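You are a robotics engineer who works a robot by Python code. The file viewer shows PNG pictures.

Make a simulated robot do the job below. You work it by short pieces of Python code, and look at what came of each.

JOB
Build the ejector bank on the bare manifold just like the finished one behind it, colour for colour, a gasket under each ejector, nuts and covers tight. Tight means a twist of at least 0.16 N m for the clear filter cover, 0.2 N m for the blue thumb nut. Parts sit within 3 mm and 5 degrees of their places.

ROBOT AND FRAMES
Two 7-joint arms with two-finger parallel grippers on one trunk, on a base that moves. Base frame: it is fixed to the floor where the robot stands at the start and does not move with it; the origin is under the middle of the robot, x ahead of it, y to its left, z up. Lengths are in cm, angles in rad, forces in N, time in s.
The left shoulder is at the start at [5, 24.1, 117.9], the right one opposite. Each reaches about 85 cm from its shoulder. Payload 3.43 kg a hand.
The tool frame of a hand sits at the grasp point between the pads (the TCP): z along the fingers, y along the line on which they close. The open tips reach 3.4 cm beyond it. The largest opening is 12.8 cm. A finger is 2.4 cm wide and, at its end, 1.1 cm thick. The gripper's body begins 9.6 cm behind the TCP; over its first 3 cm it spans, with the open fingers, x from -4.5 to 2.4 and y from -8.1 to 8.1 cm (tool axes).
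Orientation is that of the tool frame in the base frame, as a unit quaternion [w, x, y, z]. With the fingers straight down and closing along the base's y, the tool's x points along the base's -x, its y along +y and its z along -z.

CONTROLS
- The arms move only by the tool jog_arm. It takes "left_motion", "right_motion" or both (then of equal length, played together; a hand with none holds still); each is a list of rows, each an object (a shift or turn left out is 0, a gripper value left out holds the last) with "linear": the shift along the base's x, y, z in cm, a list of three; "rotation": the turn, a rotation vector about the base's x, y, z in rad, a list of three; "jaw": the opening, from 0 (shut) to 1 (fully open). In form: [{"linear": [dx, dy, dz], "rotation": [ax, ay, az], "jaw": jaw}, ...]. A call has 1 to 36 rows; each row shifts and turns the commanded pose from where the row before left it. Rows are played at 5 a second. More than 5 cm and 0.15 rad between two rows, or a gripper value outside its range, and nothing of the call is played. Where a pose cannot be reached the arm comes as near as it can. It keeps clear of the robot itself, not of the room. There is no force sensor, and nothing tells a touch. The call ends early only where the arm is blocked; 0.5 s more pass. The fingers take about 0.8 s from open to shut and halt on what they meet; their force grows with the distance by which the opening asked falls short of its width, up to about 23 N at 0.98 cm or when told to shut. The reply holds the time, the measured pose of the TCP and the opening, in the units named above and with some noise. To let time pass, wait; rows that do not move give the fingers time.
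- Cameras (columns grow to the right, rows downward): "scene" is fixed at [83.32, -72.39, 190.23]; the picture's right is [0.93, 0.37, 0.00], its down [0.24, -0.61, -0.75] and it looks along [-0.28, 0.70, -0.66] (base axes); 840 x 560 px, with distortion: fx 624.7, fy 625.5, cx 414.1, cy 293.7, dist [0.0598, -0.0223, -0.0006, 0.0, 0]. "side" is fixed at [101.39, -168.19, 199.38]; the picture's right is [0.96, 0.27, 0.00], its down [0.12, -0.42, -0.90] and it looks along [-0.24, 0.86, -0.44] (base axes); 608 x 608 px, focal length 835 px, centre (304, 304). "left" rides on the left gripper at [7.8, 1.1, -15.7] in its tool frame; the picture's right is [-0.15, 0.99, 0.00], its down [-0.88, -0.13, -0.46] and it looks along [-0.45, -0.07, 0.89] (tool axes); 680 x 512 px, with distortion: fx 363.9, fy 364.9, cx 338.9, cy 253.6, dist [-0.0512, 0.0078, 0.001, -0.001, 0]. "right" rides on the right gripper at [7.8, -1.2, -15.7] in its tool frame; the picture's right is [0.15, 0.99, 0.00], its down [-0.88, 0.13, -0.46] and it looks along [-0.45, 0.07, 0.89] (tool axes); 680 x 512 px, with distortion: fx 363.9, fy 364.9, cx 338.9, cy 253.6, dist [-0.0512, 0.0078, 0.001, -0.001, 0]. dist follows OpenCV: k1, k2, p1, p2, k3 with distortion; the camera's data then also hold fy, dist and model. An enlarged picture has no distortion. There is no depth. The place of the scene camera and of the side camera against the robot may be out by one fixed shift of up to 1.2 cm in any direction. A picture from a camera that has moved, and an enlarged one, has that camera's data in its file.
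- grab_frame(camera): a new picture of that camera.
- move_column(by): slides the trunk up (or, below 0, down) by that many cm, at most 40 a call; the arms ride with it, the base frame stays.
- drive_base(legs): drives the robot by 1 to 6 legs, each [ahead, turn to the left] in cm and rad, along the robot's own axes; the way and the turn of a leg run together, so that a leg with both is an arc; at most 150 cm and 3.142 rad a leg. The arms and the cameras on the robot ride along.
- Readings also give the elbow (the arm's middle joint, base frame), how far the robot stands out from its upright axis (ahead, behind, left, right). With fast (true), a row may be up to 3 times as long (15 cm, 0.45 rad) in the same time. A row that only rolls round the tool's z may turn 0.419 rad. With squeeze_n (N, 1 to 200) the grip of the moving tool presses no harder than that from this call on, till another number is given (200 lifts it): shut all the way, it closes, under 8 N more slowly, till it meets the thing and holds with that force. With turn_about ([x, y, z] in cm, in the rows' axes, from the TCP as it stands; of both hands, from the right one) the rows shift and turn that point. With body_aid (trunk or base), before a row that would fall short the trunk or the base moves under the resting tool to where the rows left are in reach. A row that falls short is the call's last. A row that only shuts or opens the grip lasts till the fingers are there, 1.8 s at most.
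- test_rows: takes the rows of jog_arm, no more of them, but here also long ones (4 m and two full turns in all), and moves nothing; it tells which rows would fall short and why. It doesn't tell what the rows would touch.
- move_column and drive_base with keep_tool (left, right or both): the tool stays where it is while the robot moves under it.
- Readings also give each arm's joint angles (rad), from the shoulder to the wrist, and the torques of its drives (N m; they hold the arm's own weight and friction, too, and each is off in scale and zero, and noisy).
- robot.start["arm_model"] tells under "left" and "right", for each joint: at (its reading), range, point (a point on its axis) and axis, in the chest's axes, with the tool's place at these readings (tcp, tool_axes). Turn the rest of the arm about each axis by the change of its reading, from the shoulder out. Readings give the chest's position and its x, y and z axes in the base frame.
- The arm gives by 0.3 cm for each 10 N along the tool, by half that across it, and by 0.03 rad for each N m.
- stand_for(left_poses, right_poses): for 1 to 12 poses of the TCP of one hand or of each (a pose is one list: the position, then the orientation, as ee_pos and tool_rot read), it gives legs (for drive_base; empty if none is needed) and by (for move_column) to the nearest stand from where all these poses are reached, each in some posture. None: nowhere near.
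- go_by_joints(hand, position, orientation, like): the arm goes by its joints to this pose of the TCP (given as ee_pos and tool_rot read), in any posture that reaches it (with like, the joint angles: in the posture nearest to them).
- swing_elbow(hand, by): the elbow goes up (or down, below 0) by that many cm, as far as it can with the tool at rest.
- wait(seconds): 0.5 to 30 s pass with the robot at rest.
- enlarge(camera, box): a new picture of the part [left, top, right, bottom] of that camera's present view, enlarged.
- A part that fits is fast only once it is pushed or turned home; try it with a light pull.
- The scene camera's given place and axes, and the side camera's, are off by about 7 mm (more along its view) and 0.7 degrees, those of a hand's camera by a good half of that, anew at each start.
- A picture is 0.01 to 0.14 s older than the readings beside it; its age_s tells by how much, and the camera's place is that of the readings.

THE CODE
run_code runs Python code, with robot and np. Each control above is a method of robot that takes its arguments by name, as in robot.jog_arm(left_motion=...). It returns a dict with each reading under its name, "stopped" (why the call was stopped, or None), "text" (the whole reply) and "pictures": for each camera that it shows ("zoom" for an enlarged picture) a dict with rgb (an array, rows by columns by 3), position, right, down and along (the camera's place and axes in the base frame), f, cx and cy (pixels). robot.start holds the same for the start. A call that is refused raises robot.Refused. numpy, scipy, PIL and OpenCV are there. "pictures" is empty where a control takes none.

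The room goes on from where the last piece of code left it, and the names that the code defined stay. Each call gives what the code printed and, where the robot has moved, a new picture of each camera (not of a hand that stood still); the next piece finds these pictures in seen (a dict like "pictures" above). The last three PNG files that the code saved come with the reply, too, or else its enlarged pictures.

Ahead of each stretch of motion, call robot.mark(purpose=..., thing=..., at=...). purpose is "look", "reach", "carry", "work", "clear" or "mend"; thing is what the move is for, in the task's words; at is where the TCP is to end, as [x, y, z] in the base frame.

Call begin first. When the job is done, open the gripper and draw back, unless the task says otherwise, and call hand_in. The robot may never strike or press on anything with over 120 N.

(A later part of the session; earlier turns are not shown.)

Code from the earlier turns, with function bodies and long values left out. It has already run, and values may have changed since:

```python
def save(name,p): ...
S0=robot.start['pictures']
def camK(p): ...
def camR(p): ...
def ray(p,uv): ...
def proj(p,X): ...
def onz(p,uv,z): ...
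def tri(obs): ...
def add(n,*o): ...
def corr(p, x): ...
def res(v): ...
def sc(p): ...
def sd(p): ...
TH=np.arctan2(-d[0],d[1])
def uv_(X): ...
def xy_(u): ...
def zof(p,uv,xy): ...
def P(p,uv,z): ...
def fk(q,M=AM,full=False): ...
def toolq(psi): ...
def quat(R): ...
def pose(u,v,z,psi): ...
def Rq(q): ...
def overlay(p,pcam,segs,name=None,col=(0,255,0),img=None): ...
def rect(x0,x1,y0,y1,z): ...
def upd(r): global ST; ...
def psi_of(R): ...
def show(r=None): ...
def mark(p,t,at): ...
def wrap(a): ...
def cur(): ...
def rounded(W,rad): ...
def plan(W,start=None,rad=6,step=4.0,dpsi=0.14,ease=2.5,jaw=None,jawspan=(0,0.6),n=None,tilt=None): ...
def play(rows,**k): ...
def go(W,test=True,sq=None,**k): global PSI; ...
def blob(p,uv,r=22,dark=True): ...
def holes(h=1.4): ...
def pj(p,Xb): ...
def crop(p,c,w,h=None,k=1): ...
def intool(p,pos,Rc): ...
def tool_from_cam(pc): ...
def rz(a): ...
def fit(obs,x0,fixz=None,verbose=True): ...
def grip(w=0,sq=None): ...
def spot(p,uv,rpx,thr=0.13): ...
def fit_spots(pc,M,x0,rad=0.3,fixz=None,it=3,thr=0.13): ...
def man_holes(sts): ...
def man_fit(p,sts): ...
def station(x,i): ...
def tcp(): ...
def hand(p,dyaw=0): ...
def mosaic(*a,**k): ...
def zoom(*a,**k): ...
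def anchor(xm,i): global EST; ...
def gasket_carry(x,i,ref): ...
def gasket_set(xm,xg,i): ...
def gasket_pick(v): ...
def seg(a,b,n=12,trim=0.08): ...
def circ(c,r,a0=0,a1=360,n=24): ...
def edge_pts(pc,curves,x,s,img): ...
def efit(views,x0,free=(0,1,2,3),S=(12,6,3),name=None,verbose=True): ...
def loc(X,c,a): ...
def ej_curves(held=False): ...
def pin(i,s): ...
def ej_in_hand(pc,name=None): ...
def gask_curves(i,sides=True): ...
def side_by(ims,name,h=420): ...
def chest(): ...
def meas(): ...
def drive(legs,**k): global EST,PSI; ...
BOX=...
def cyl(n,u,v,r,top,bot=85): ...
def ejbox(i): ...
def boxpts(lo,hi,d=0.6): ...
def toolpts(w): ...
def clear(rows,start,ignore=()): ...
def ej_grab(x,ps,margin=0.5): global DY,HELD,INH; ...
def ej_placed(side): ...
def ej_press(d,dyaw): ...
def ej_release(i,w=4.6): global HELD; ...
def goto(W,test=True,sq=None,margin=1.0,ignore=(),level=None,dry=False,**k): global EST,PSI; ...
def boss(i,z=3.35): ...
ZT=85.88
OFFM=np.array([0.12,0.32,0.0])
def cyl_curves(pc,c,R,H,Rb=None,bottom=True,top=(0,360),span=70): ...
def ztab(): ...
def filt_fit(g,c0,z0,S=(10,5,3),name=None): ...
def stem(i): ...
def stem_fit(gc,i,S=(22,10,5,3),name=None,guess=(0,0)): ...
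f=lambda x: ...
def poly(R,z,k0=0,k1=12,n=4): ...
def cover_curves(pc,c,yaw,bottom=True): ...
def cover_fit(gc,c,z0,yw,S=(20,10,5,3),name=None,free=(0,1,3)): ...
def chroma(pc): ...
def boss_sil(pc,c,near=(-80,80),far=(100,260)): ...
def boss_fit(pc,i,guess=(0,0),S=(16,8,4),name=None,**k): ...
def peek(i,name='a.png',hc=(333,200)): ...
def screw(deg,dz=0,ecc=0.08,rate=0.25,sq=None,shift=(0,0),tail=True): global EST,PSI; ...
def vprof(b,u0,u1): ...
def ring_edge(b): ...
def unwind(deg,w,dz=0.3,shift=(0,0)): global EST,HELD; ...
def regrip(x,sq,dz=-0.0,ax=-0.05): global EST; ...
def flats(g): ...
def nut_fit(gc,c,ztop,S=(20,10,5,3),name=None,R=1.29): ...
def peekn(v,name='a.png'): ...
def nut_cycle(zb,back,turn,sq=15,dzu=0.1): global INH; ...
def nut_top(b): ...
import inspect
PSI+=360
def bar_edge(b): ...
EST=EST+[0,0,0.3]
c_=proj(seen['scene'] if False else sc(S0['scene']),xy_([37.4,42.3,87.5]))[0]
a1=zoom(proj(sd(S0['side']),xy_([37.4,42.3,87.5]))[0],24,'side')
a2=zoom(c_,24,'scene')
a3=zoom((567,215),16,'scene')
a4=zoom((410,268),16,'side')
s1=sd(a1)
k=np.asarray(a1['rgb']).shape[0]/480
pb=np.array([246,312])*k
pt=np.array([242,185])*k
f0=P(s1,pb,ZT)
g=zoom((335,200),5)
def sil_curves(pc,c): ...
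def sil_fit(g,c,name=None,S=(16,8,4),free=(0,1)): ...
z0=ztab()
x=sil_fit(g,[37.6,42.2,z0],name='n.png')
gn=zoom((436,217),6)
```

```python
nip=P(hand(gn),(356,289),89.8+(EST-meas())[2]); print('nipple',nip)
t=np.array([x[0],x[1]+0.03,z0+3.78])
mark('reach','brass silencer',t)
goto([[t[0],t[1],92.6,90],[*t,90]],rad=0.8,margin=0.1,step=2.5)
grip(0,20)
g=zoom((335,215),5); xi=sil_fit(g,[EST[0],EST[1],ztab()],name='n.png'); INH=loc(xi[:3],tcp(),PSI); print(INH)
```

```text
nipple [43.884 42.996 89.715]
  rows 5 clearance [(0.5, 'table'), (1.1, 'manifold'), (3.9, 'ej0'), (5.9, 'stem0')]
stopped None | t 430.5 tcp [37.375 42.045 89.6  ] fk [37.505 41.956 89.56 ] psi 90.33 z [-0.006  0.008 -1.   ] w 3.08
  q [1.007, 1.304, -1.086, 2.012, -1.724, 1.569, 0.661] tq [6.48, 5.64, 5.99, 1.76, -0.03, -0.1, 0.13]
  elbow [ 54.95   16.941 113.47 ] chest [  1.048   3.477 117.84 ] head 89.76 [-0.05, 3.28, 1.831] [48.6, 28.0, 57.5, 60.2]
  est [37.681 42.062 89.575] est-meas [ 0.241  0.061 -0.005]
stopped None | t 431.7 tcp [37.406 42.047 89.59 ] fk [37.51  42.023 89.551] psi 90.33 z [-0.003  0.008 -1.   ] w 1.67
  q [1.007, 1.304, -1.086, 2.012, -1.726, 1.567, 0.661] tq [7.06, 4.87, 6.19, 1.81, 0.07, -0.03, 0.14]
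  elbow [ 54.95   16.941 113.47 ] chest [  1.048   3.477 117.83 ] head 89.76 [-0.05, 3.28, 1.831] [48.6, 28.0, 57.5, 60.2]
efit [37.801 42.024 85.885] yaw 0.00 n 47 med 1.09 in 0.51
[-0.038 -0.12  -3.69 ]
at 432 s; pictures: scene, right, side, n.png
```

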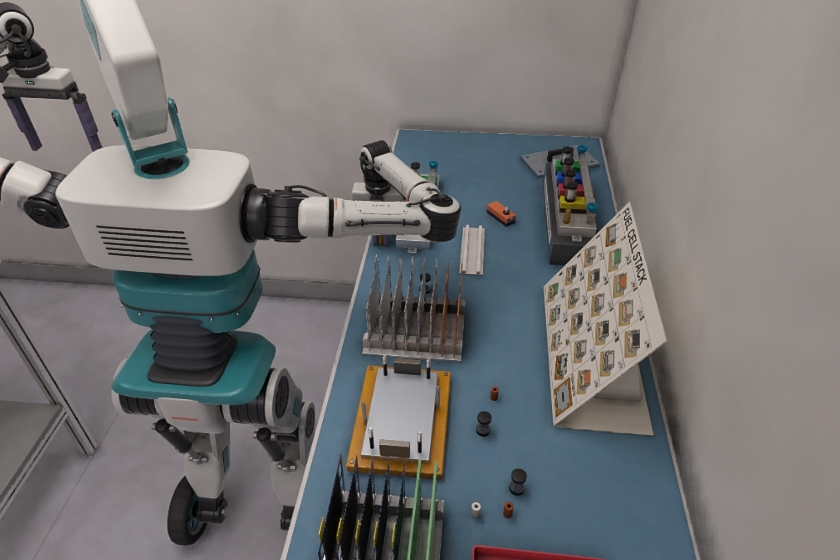

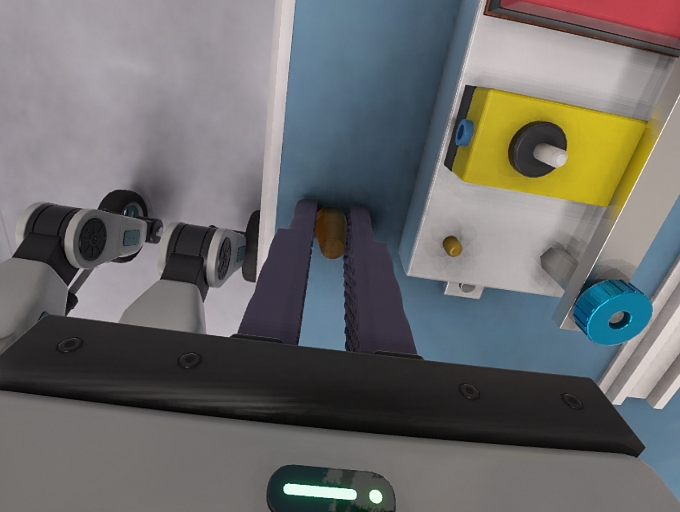

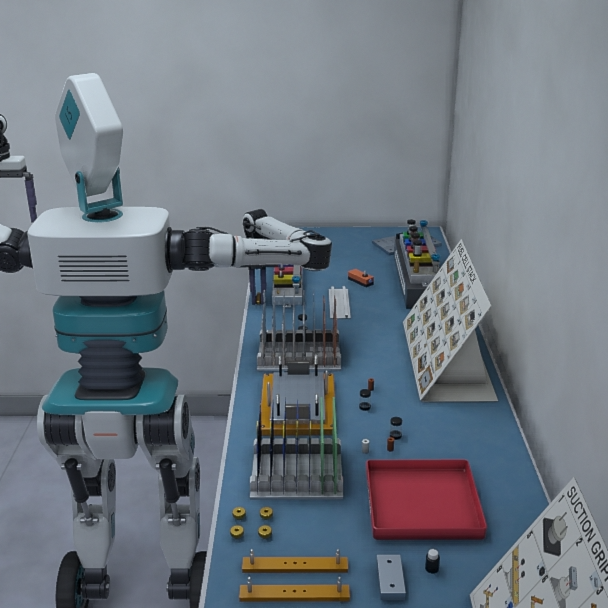

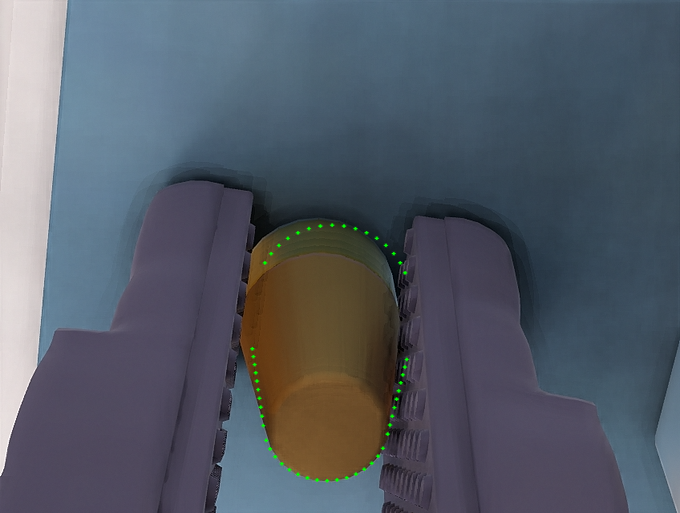

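```python
HELD=([-.9,-.9,0.3],[.9,.9,3.7])
t=np.array([43.78,43.05,95.2])
mark('carry','brass silencer to its nipple',[43.75,43.1,92.45])
goto([[EST[0],EST[1],95.6,90],[t[0]-1.2,t[1],95.9,90],[*t,90]],rad=3,margin=0.3,ignore=('table',),step=3)
g=zoom((335,205),5); b=zoom(proj(sd(S0['side']),xy_([43.5,43.2,92]))[0],16,'side'); side_by([g,b],'a.png',513)
```

```text
rows 7 clearance [(1.7, 'manifold'), (1.7, 'nutN'), (2.4, 'bar'), (2.4, 'studN')]
stopped None | t 433.5 tcp [43.683 42.912 95.38 ] fk [43.698 42.91  95.349] psi 90.33 z [-0.006  0.008 -1.   ] w 1.67
  q [1.087, 1.386, -0.993, 1.883, -1.62, 1.686, 0.457] tq [6.71, 4.89, 6.31, 1.57, 0.01, -0.01, 0.19]
  elbow [ 55.514  15.317 115.46 ] chest [  1.048   3.477 117.84 ] head 89.76 [-0.05, 3.28, 1.831] [49.6, 28.0, 57.5, 60.6]
  est [43.78 43.05 95.2 ] est-meas [ 0.09   0.139 -0.164]
at 434 s; pictures: scene, right, side, a.png
```

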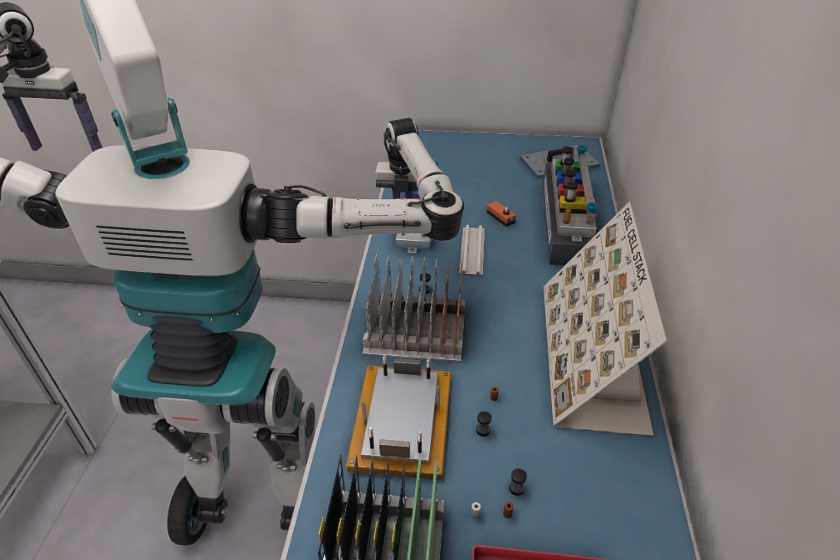

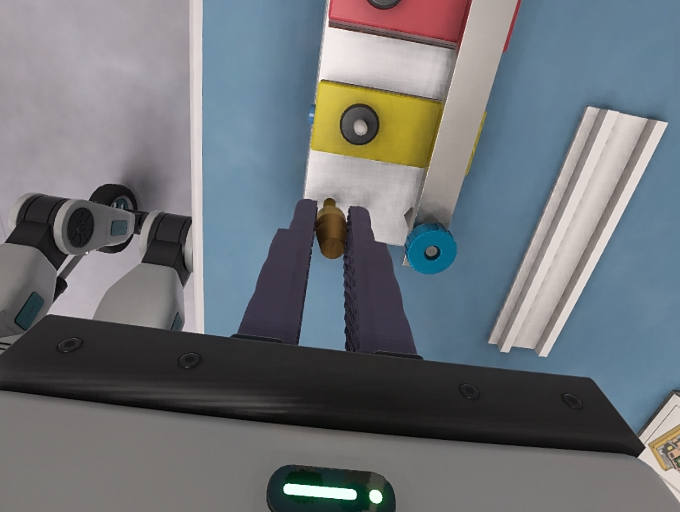

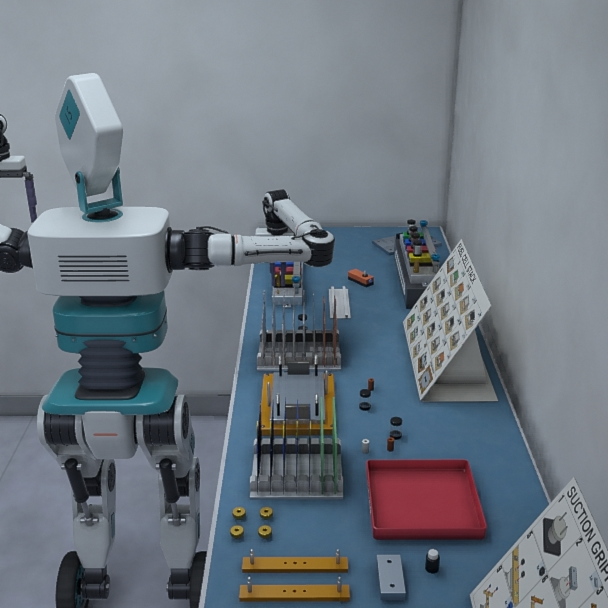

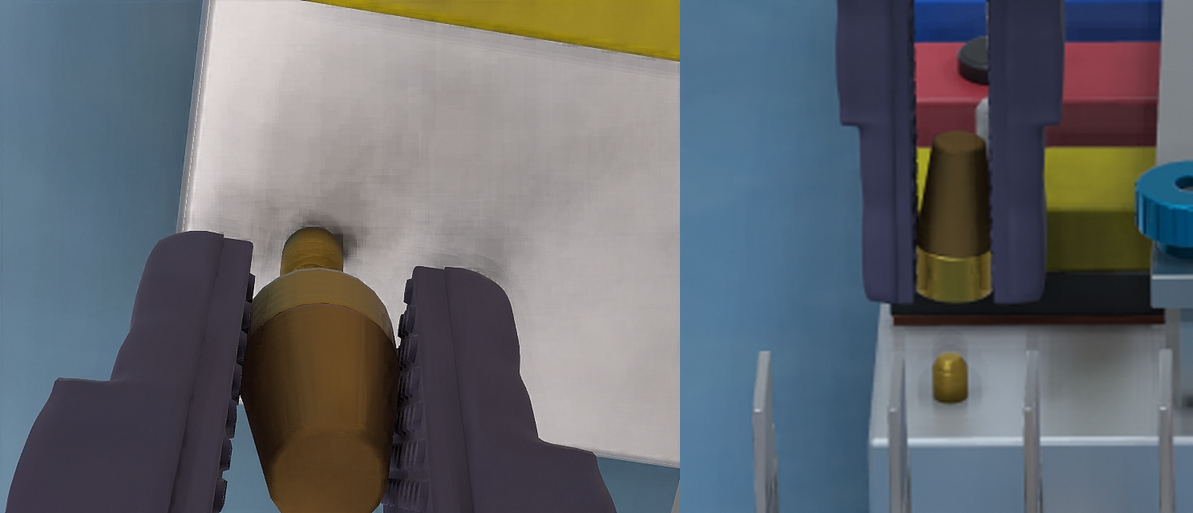

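```python
g6=zoom((333,222),5); gc=hand(g6); dz=(EST-meas())[2]
def arc_fit(gc,c,R,a0,a1,S=(16,8,4),name=None,ch=False):
    d=uv_(gc['position'])-np.array(c); a=np.degrees(np.arctan2(d[1],d[0]))
    return efit([(chroma(gc) if ch else gc,[circ([0,0,0],R,a+a0,a+a1,20)])],[*c,0],free=(0,1),S=S,name=name)[:3]
ft=arc_fit(gc,EST+[0,0,-3.66],0.89,-60,60,name='f.png'); tp=arc_fit(gc,EST+[0.1,0,-0.29],0.62,105,255,name='t.png')
npl=arc_fit(gc,[43.68,43.1,88.75+dz],0.44,-75,75,name='n.png',ch=True)
print('foot',ft-EST,'top',tp-EST,'nipple',npl-EST)
```

```text
efit [43.714 43.068 91.54 ] yaw 0.00 n 20 med 0.22 in 0.95
efit [43.903 43.01  94.91 ] yaw 0.00 n 20 med 0.29 in 0.90
efit [43.592 42.991 88.586] yaw 0.00 n 20 med 0.70 in 0.65
foot [-0.066  0.018 -3.66 ] top [ 0.123 -0.04  -0.29 ] nipple [-0.188 -0.059 -6.614]
at 434 s; pictures: f.png, t.png, n.png
```

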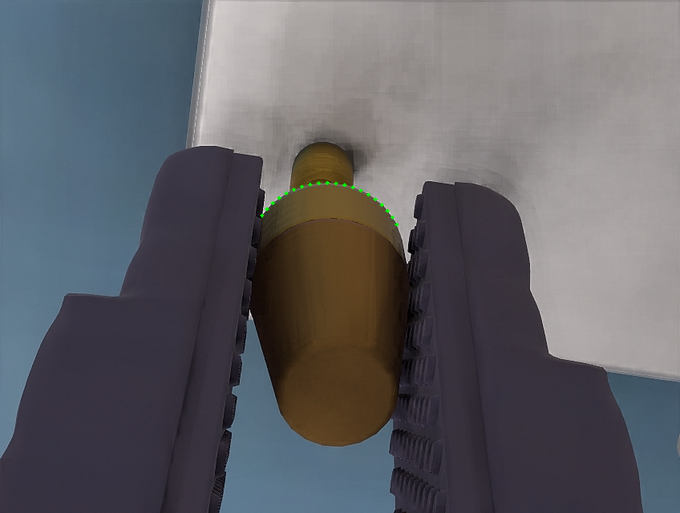

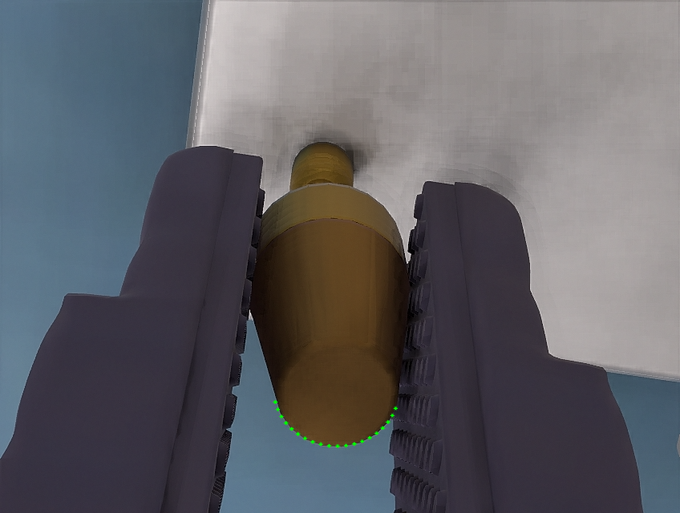

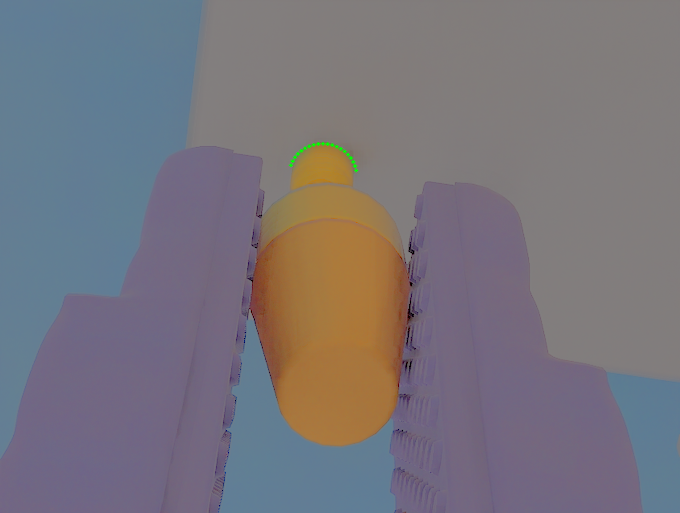

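```python
t=EST+[-0.305,0.0,0]; t[2]=92.3
goto([[t[0],t[1],93.8,90],[*t,90]],rad=0.3,margin=-5,step=0.6,level=(-0.05,0.012),n=8)
g=zoom((333,215),5); b=zoom(proj(sd(S0['side']),xy_([43.5,43.2,90.5]))[0],16,'side'); side_by([g,b],'a.png',513); print('foot meas',meas()[2]-3.67)
```

```text
rows 8 clearance [(-0.1, 'manifold'), (1.6, 'nutN'), (2.0, 'bar'), (2.2, 'studN')]
stopped None | t 435.3 tcp [43.329 42.946 92.54 ] fk [43.359 43.072 92.691] psi 90.41 z [ 0.047 -0.009 -0.999] w 1.66
  q [1.049, 1.349, -1.028, 1.894, -1.702, 1.665, 0.497] tq [5.69, 4.7, 5.5, 1.69, 0.05, -0.15, 0.14]
  elbow [ 54.839  15.998 114.67 ] chest [  1.045   3.467 117.84 ] head 89.76 [-0.05, 3.28, 1.831] [49.9, 28.0, 57.5, 60.4]
  est [43.475 43.05  92.3  ] est-meas [ 0.131  0.041 -0.316]
foot meas 88.94566978865633
at 435 s; pictures: scene, right, side, a.png
```

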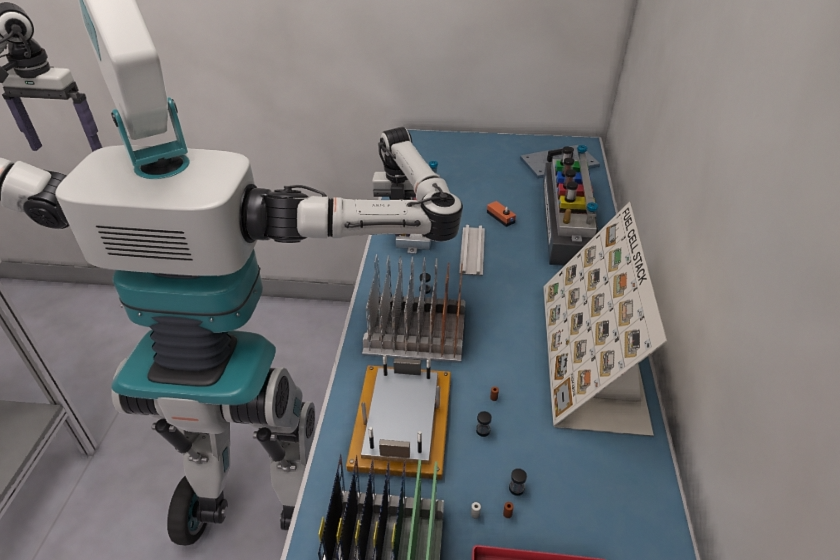

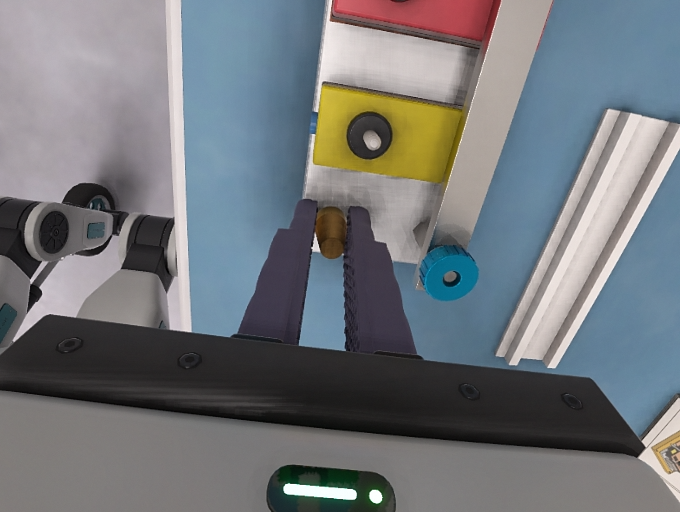

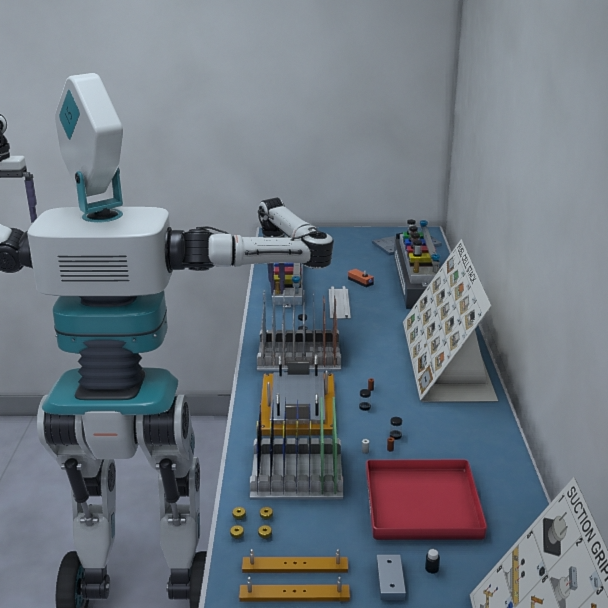

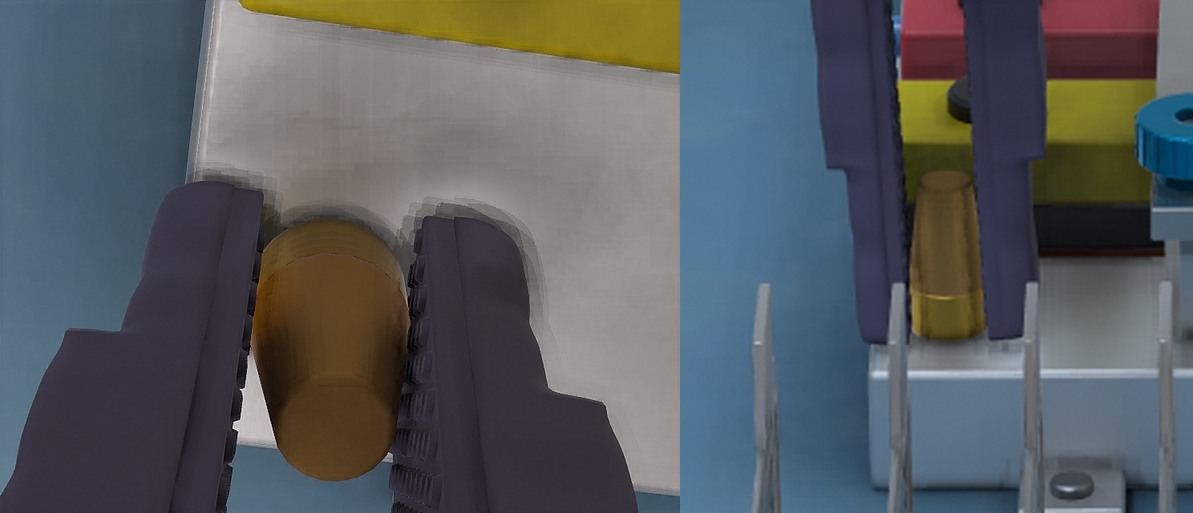

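```python
mark('work','brass silencer: press home',[EST[0],EST[1],92.3])
play([{'linear':[0,0,-0.25]}]*3); EST=EST-[0,0,0.75]
g=zoom((333,215),5); b=zoom(proj(sd(S0['side']),xy_([43.5,43.2,90.5]))[0],16,'side'); side_by([g,b],'a.png',513); print('foot meas',meas()[2]-3.67,EST-meas())
```

```text
stopped None | t 436.1 tcp [43.362 42.875 92.45 ] fk [43.345 42.928 92.455] psi 90.33 z [ 0.048 -0.006 -0.999] w 1.67
  q [1.044, 1.349, -1.03, 1.892, -1.705, 1.658, 0.496] tq [1.31, 1.85, 1.66, 1.64, 0.35, -0.97, 0.14]
  elbow [ 54.839  15.998 114.67 ] chest [  0.971   3.27  117.77 ] head 89.75 [-0.04, 3.28, 1.829] [49.9, 28.0, 57.6, 60.4]
foot meas 88.78273687725893 [ 0.122  0.149 -0.903]
at 436 s; pictures: scene, side, a.png
```

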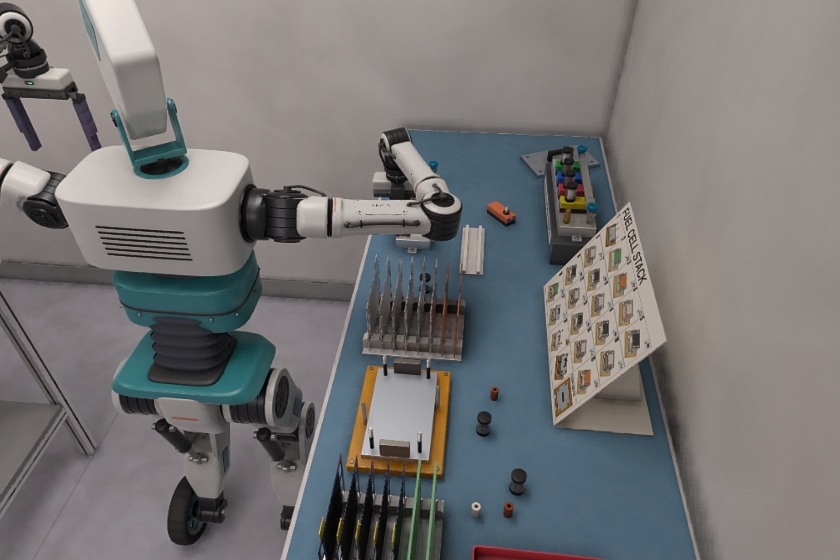

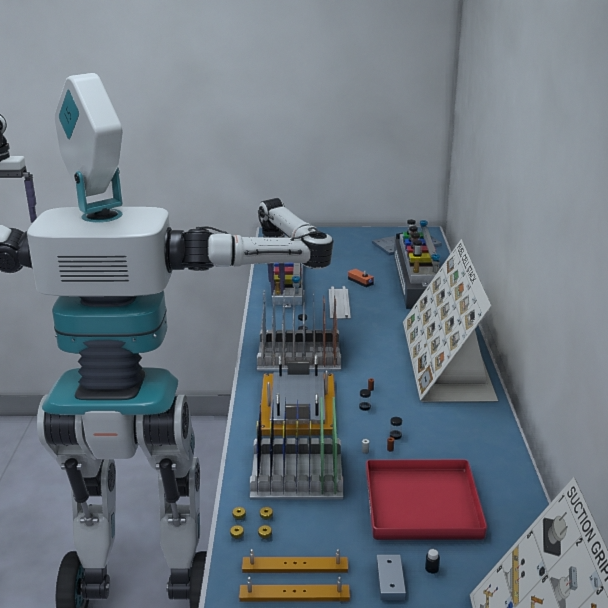

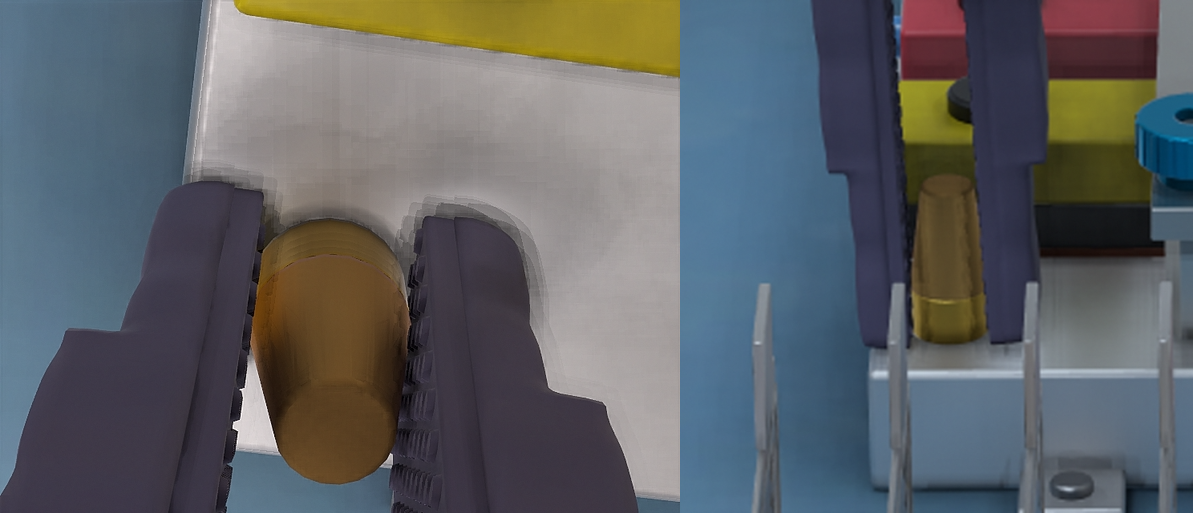

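```python
mark('work','brass silencer: light pull',[EST[0],EST[1],92.8])
play([{'linear':[0,0,0.37]}]*2); EST=EST+[0,0,0.74]
play([{'jaw':0},{'linear':[0,0,0.2]},{'linear':[0,0,0.2]}],squeeze_n=3); EST=EST+[0,0,0.4]
g=zoom((333,215),5); b2=zoom(proj(sd(S0['side']),xy_([43.5,43.2,90.5]))[0],16,'side'); side_by([g,b,b2],'a.png',513); print('foot meas',meas()[2]-3.67,EST-meas())
```

```text
stopped None | t 436.7 tcp [43.364 42.884 92.45 ] fk [43.383 42.973 92.398] psi 90.32 z [ 0.046 -0.01  -0.999] w 1.67
  q [1.045, 1.351, -1.028, 1.895, -1.703, 1.662, 0.499] tq [6.72, 4.51, 6.06, 2.56, 0.6, -0.16, 0.14]
  elbow [ 54.871  15.885 114.71 ] chest [  1.035   3.429 117.67 ] head 89.76 [-0.05, 3.28, 1.831] [49.9, 28.0, 57.5, 60.4]
stopped None | t 437.6 tcp [43.4   42.864 92.6  ] fk [43.223 42.852 92.652] psi 90.58 z [ 0.046 -0.007 -0.999] w 1.75
  q [1.045, 1.354, -1.025, 1.902, -1.703, 1.662, 0.497] tq [7.8, 5.18, 7.06, 2.86, 0.73, 0.18, 0.19]
  elbow [ 55.168  15.95  114.64 ] chest [  0.946   3.37  117.83 ] head 89.76 [-0.05, 3.29, 1.831] [49.8, 28.0, 57.5, 60.5]
foot meas 88.95609278954103 [0.163 0.192 0.064]
at 438 s; pictures: scene, side, a.png
```

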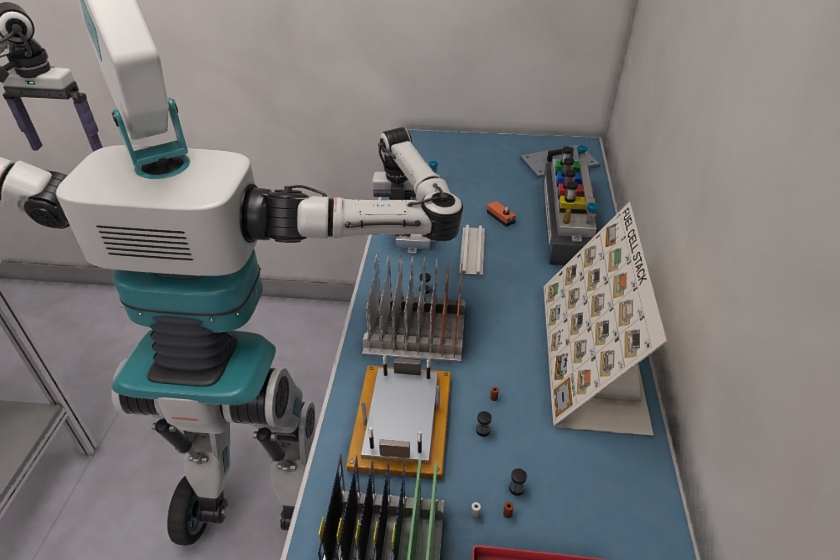

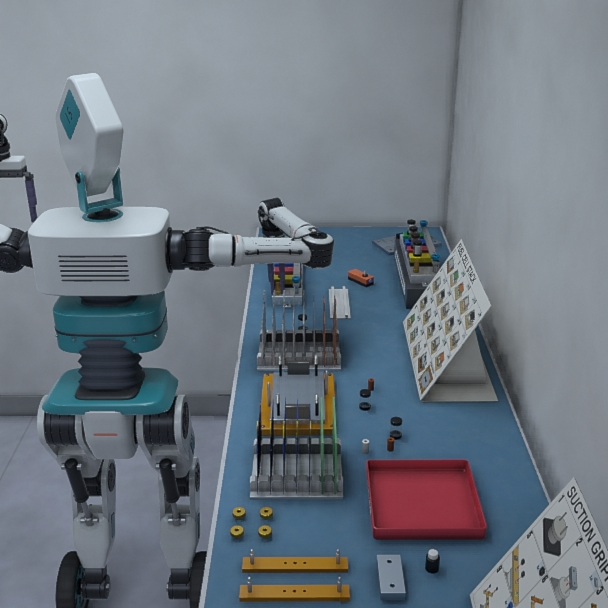

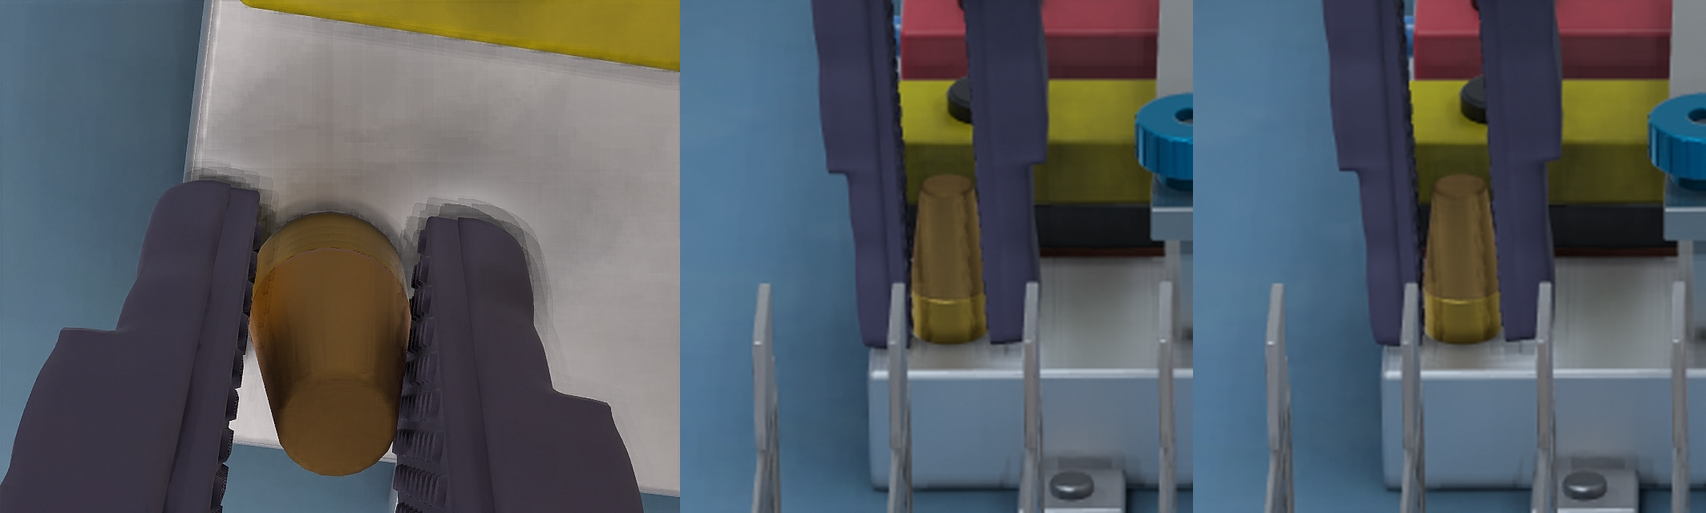

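```python
c0,h0=chest(); print(c0,h0-TH)
def tst(W,head,dv=0):
    """would these waypoints be in reach with the base turned to head (deg) and moved dv?"""
    a=(h0-TH)-np.radians(head); rows=[]; p=meas(); ps=PSI
    for w in W:
        q=rz(a)@(np.array([w[0]-c0[0],w[1]-c0[1]-dv,0]))+[c0[0],c0[1],w[2]]; pq=w[3]+np.degrees(a)
        rows.append({'linear':[float(b) for b in xy_(q-p)],'rotation':[0.,0.,float(np.radians(pq-ps))]}); p=q; ps=pq
    return robot.test_rows(right_motion=rows)['text'][:420]
for head in (72,74):
    print('==',head)
    for n,W in dict(brown1=[[60,20,108,90],[68.7,-7.7,105,90],[68.7,-7.7,90.4,90]],covB=[[60,20,108,90],[66.7,-16.3,105,90],[66.7,-16.3,92,90]],
        white2=[[60,20,108,90],[70,-15,105,60],[65.7,-34.1,100,0],[65.7,-34.1,90.4,0]],covC=[[60,20,108,90],[73.2,-28.3,100,60],[73.2,-28.3,92,60]],
        brown2=[[60,20,108,90],[71.4,-33.5,98,60],[71.4,-33.5,90.4,60]],red=[[44.4,54.8,103,90],[44.4,54.8,97,90]]).items(): print(n,tst(W,head))
```

```text
[  0.946   3.37  117.83 ] 1.5658365411166864
== 72
brown1 right hand would fall short: row 1 (row 1: joint 6 at its end (1 is at the shoulder); short by 0.3 cm and 0.0 rad; another posture of the arm reaches the last pose; with body_aid the robot looks for a place from which the rows are in reach)
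covB right hand would fall short: row 1 (row 1: joint 6 at its end (1 is at the shoulder); short by 0.3 cm and 0.0 rad; another posture of the arm reaches the last pose; with body_aid the robot looks for a place from which the rows are in reach)
white2 right hand would fall short: row 1 (row 1: joint 6 at its end (1 is at the shoulder); short by 0.3 cm and 0.0 rad; another posture of the arm reaches the last pose; with body_aid the robot looks for a place from which the rows are in reach)
covC every row is in reach
brown2 every row is in reach
red every row is in reach
== 74
brown1 every row is in reach
covB every row is in reach
white2 every row is in reach
covC every row is in reach
brown2 every row is in reach
red every row is in reach
at 438 s; pictures: scene, side
```

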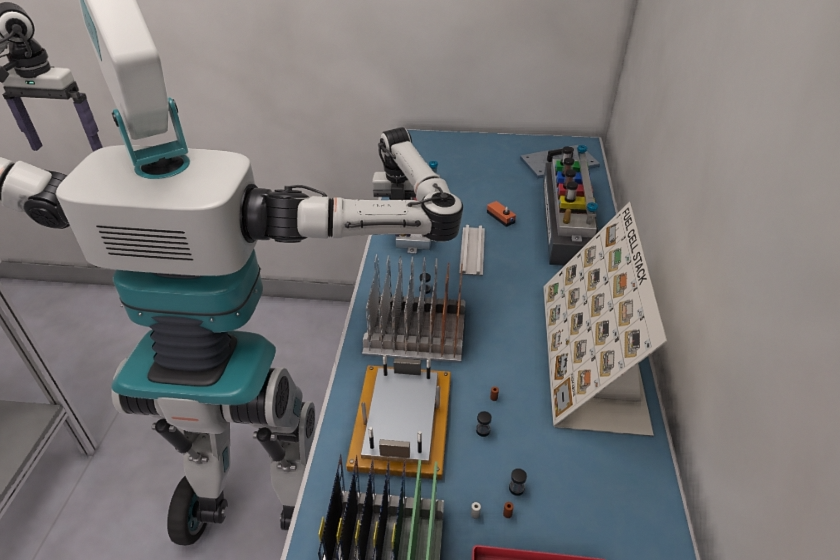

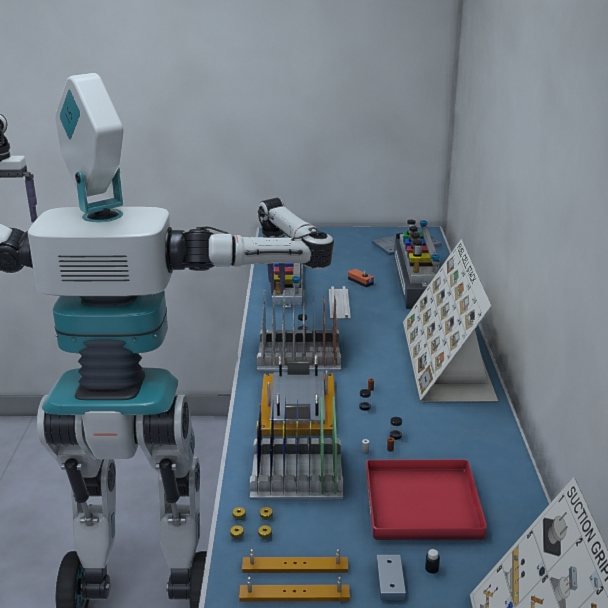

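```python
HELD=None; EST=meas()+OFFM
mark('clear','brass silencer',[43.6,43.0,100.5])
play([{'jaw':3.2/12.8},{'linear':[0,0,0.3]}],squeeze_n=15); EST=EST+[0,0,0.3]
goto([[EST[0]+0.1,EST[1],97,90],[EST[0]+0.8,EST[1]-0.5,100.5,92]],rad=2,margin=0.3,ignore=('manifold',),level=(0.046,-0.007))
cyl('sil',43.6,43.25,0.9,92.3,88)
mark('reach','brown filter',[68.7,-7.7,93.6])
drive([[0,-np.radians(15.8)*1.03]])
BOX.pop('brown1')
goto([[66.5,27,100,84],[68.7,8,98,86],[68.7,-7.7,97,90],[68.7,-7.7,93.6,90]],rad=6,margin=1.5,dry=True);
```

```text
stopped None | t 438.8 tcp [43.333 42.924 93.02 ] fk [43.278 42.816 92.984] psi 90.58 z [ 0.046 -0.007 -0.999] w 3.26
  q [1.051, 1.354, -1.019, 1.902, -1.696, 1.672, 0.496] tq [7.49, 5.54, 6.53, 2.11, 0.1, 0.1, 0.2]
  elbow [ 55.006  16.077 114.43 ] chest [  1.018   3.33  117.73 ] head 89.76 [-0.05, 3.28, 1.831] [49.8, 28.0, 57.5, 60.5]
  rows 5 clearance [(0.9, 'nutN'), (1.4, 'bar'), (1.5, 'studN'), (2.7, 'ej0')]
stopped None | t 440.3 tcp [ 44.126  42.294 100.68 ] fk [ 44.353  42.297 100.553] psi 92.47 z [-0.002  0.003 -1.   ] w 3.26
  q [1.25, 1.388, -0.995, 1.869, -1.55, 1.831, 0.422] tq [6.75, 3.1, 6.45, 0.97, 0.05, 0.04, 0.13]
  elbow [ 55.411  15.511 116.48 ] chest [  1.196   3.374 117.51 ] head 89.76 [-0.05, 3.28, 1.831] [49.0, 28.0, 57.4, 60.6]
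  est [ 44.232  42.678 100.5  ] est-meas [-0.008  0.383 -0.117]
stopped None | t 441.8 tcp [ 52.984  29.237 100.63 ] fk [ 53.177  29.223 100.477] psi 76.75 z [ 0.001  0.003 -1.   ] w 3.26
  q [1.248, 1.388, -0.995, 1.871, -1.55, 1.831, 0.422] tq [7.26, 3.1, 6.25, 1.12, 0.05, 0.04, 0.16]
  elbow [ 56.511   0.29  116.32 ] chest [  1.206   3.372 117.51 ] head 74.17 [0.32, 3.46, 1.561] [49.0, 28.0, 57.4, 60.6]
  est [ 53.143  29.683 100.527] 76.53013953146777 vs meas [ 0.062  0.453 -0.027]
  rows 15 clearance [(2.9, 'rack1'), (4.5, 'table'), (5.7, 'fc'), (5.7, 'rack1base')]
at 442 s; pictures: scene, right, left, side
```

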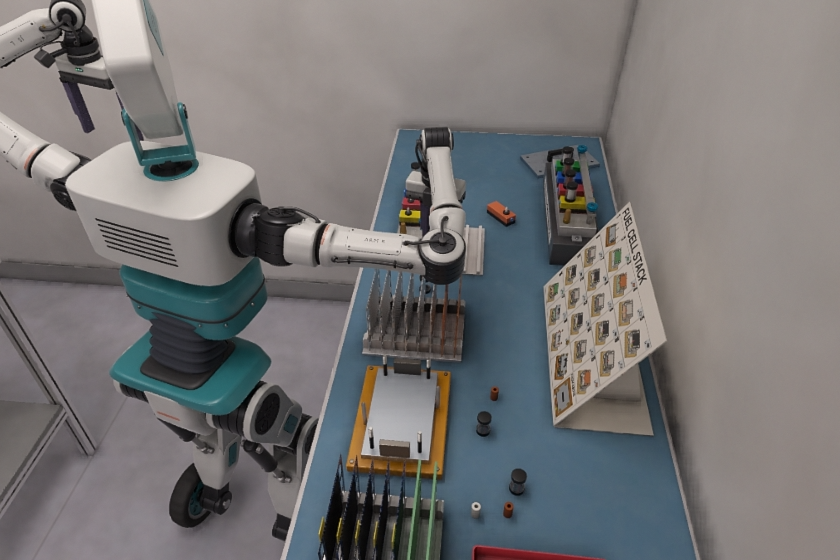

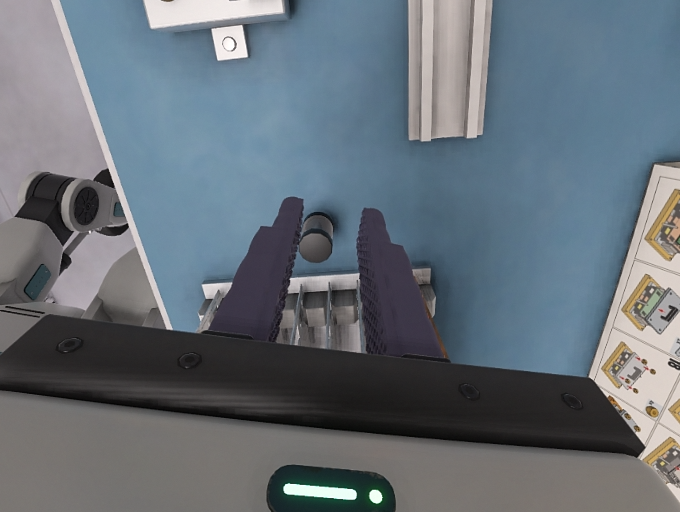

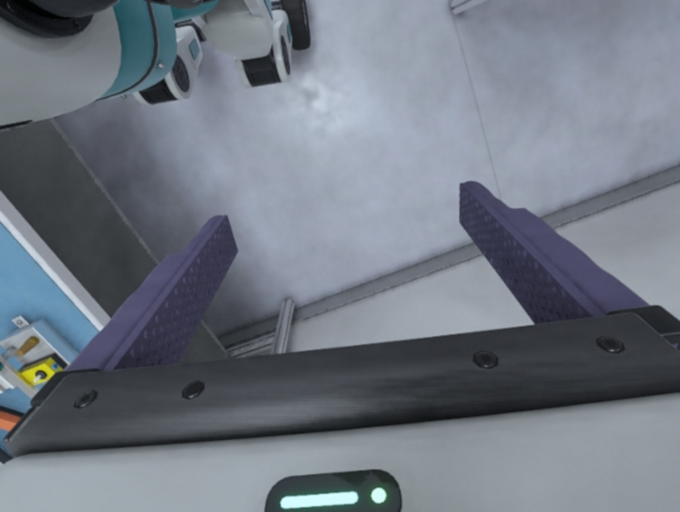

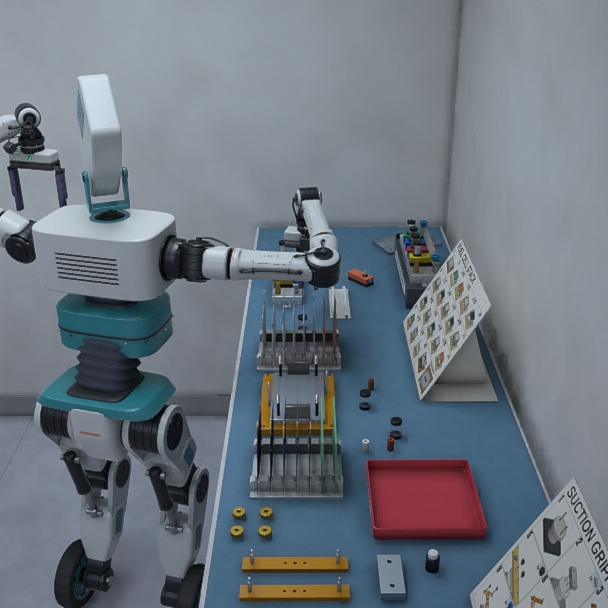

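```python
goto([[68,29,100,84],[69.2,8,98,86],[68.7,-7.7,97,90],[68.7,-7.7,93.6,90]],rad=6,margin=1.5)
g=zoom((335,200),5); z0=ztab(); x=filt_fit(g,[68.7,-7.7],z0,S=(30,16,8,4),name='n.png'); print(x[:2]-EST[:2])
```

```text
rows 16 clearance [(4.3, 'rack1'), (4.5, 'table'), (5.7, 'fc'), (5.8, 'rack1base')]
stopped None | t 445.4 tcp [68.637 -8.059 93.53 ] fk [68.612 -8.123 93.512] psi 90.24 z [ 0.     0.003 -1.   ] w 3.26
  q [1.292, 2.33, -1.566, 1.66, -1.389, 1.356, -0.972] tq [-4.55, 4.61, 6.29, 0.58, 0.01, -0.12, 0.2]
  elbow [ 43.22  -23.239 123.28 ] chest [  1.076   3.314 117.63 ] head 74.14 [0.32, 3.46, 1.559] [28.0, 28.0, 57.5, 75.1]
  est [68.7 -7.7 93.6] est-meas [0.075 0.391 0.079]
efit [68.834 -7.288 85.959] yaw 0.00 n 44 med 0.30 in 0.80
[0.134 0.412]
at 445 s; pictures: scene, right, side, n.png
```

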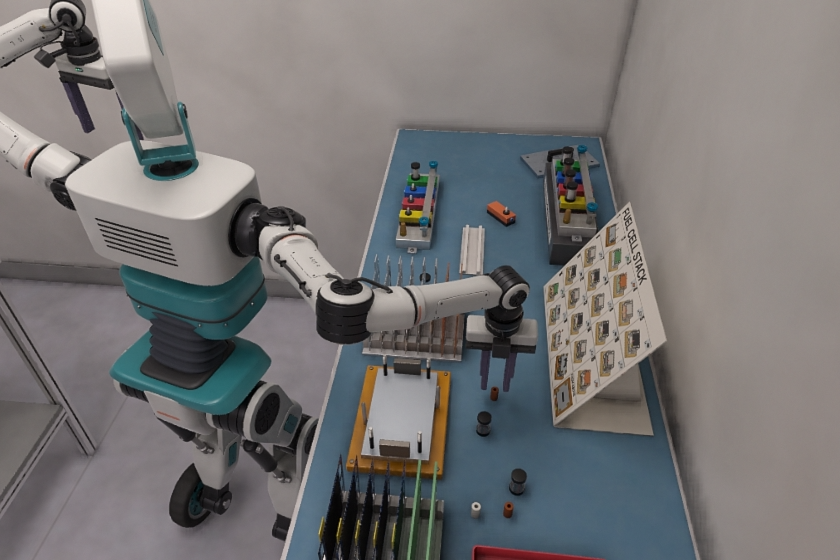

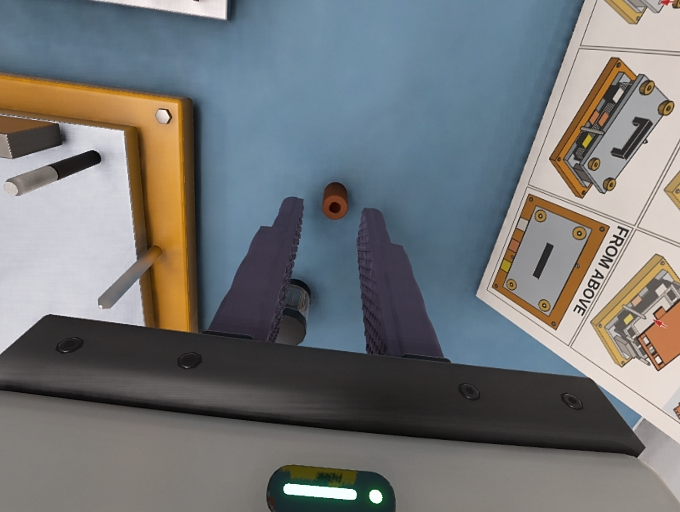

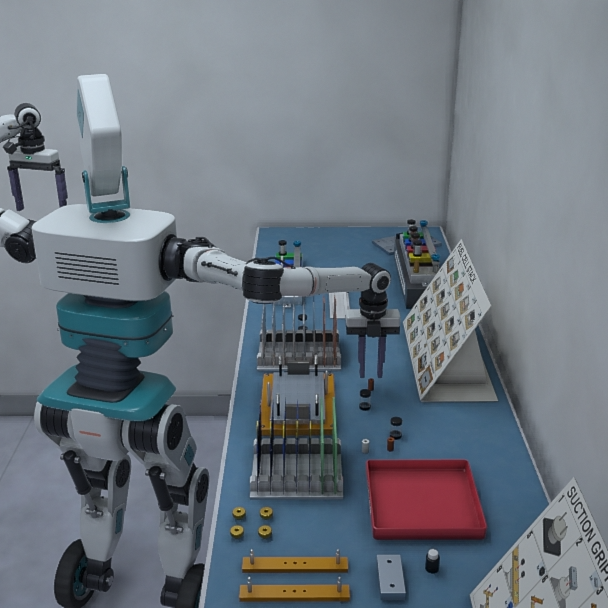

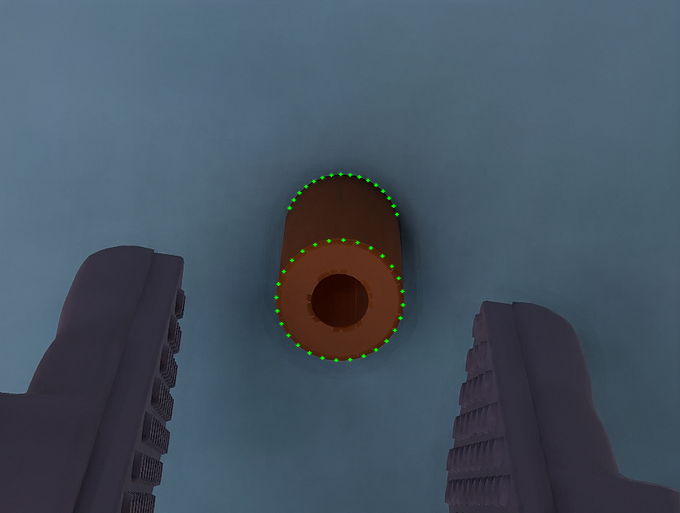

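```python
t=np.array([x[0],x[1]+0.04,z0+4.6])
mark('reach','brown filter',t)
goto([[t[0],t[1],92.4,90],[*t,90]],rad=0.8,margin=0.5,step=2.5)
grip(0,15)
g=zoom((335,215),5); xi=filt_fit(g,EST,ztab(),name='n.png'); INH=loc(xi[:3],tcp(),PSI); print(INH)
m1=zoom((418,203),5.5,'scene'); m2=zoom((574,190),5.5,'scene')
side_by([np.asarray(m1['rgb'])[:,200:640],np.asarray(m2['rgb'])[:,200:640]],'a.png',800)
```

```text
rows 4 clearance [(1.5, 'table'), (5.0, 'fc'), (5.4, 'rack1'), (6.1, 'covB')]
stopped None | t 446.4 tcp [68.582 -7.65  90.58 ] fk [68.766 -7.587 90.612] psi 90.24 z [ 0.     0.003 -1.   ] w 3.26
  q [1.326, 2.297, -1.658, 1.651, -1.422, 1.288, -0.956] tq [-4.42, 3.7, 6.51, 0.7, 0.03, -0.08, 0.19]
  elbow [ 44.019 -23.197 122.3  ] chest [  1.055   3.465 117.79 ] head 74.14 [0.32, 3.46, 1.559] [28.0, 28.0, 57.5, 75.1]
  est [68.834 -7.248 90.559] est-meas [ 0.16   0.371 -0.037]
stopped None | t 447.6 tcp [68.58  -7.619 90.59 ] fk [68.779 -7.629 90.624] psi 90.24 z [ 0.002  0.004 -1.   ] w 1.4
  q [1.326, 2.299, -1.658, 1.653, -1.424, 1.286, -0.956] tq [-4.31, 3.69, 6.28, 0.46, 0.1, -0.02, 0.14]
  elbow [ 44.039 -22.933 122.32 ] chest [  1.055   3.465 117.79 ] head 74.14 [0.32, 3.46, 1.559] [28.0, 28.0, 57.5, 75.1]
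efit [68.823 -7.306 85.832] yaw 0.00 n 43 med 0.72 in 0.74
[-0.058  0.011 -4.727]
at 448 s; pictures: scene, right, side, n.png, a.png
```

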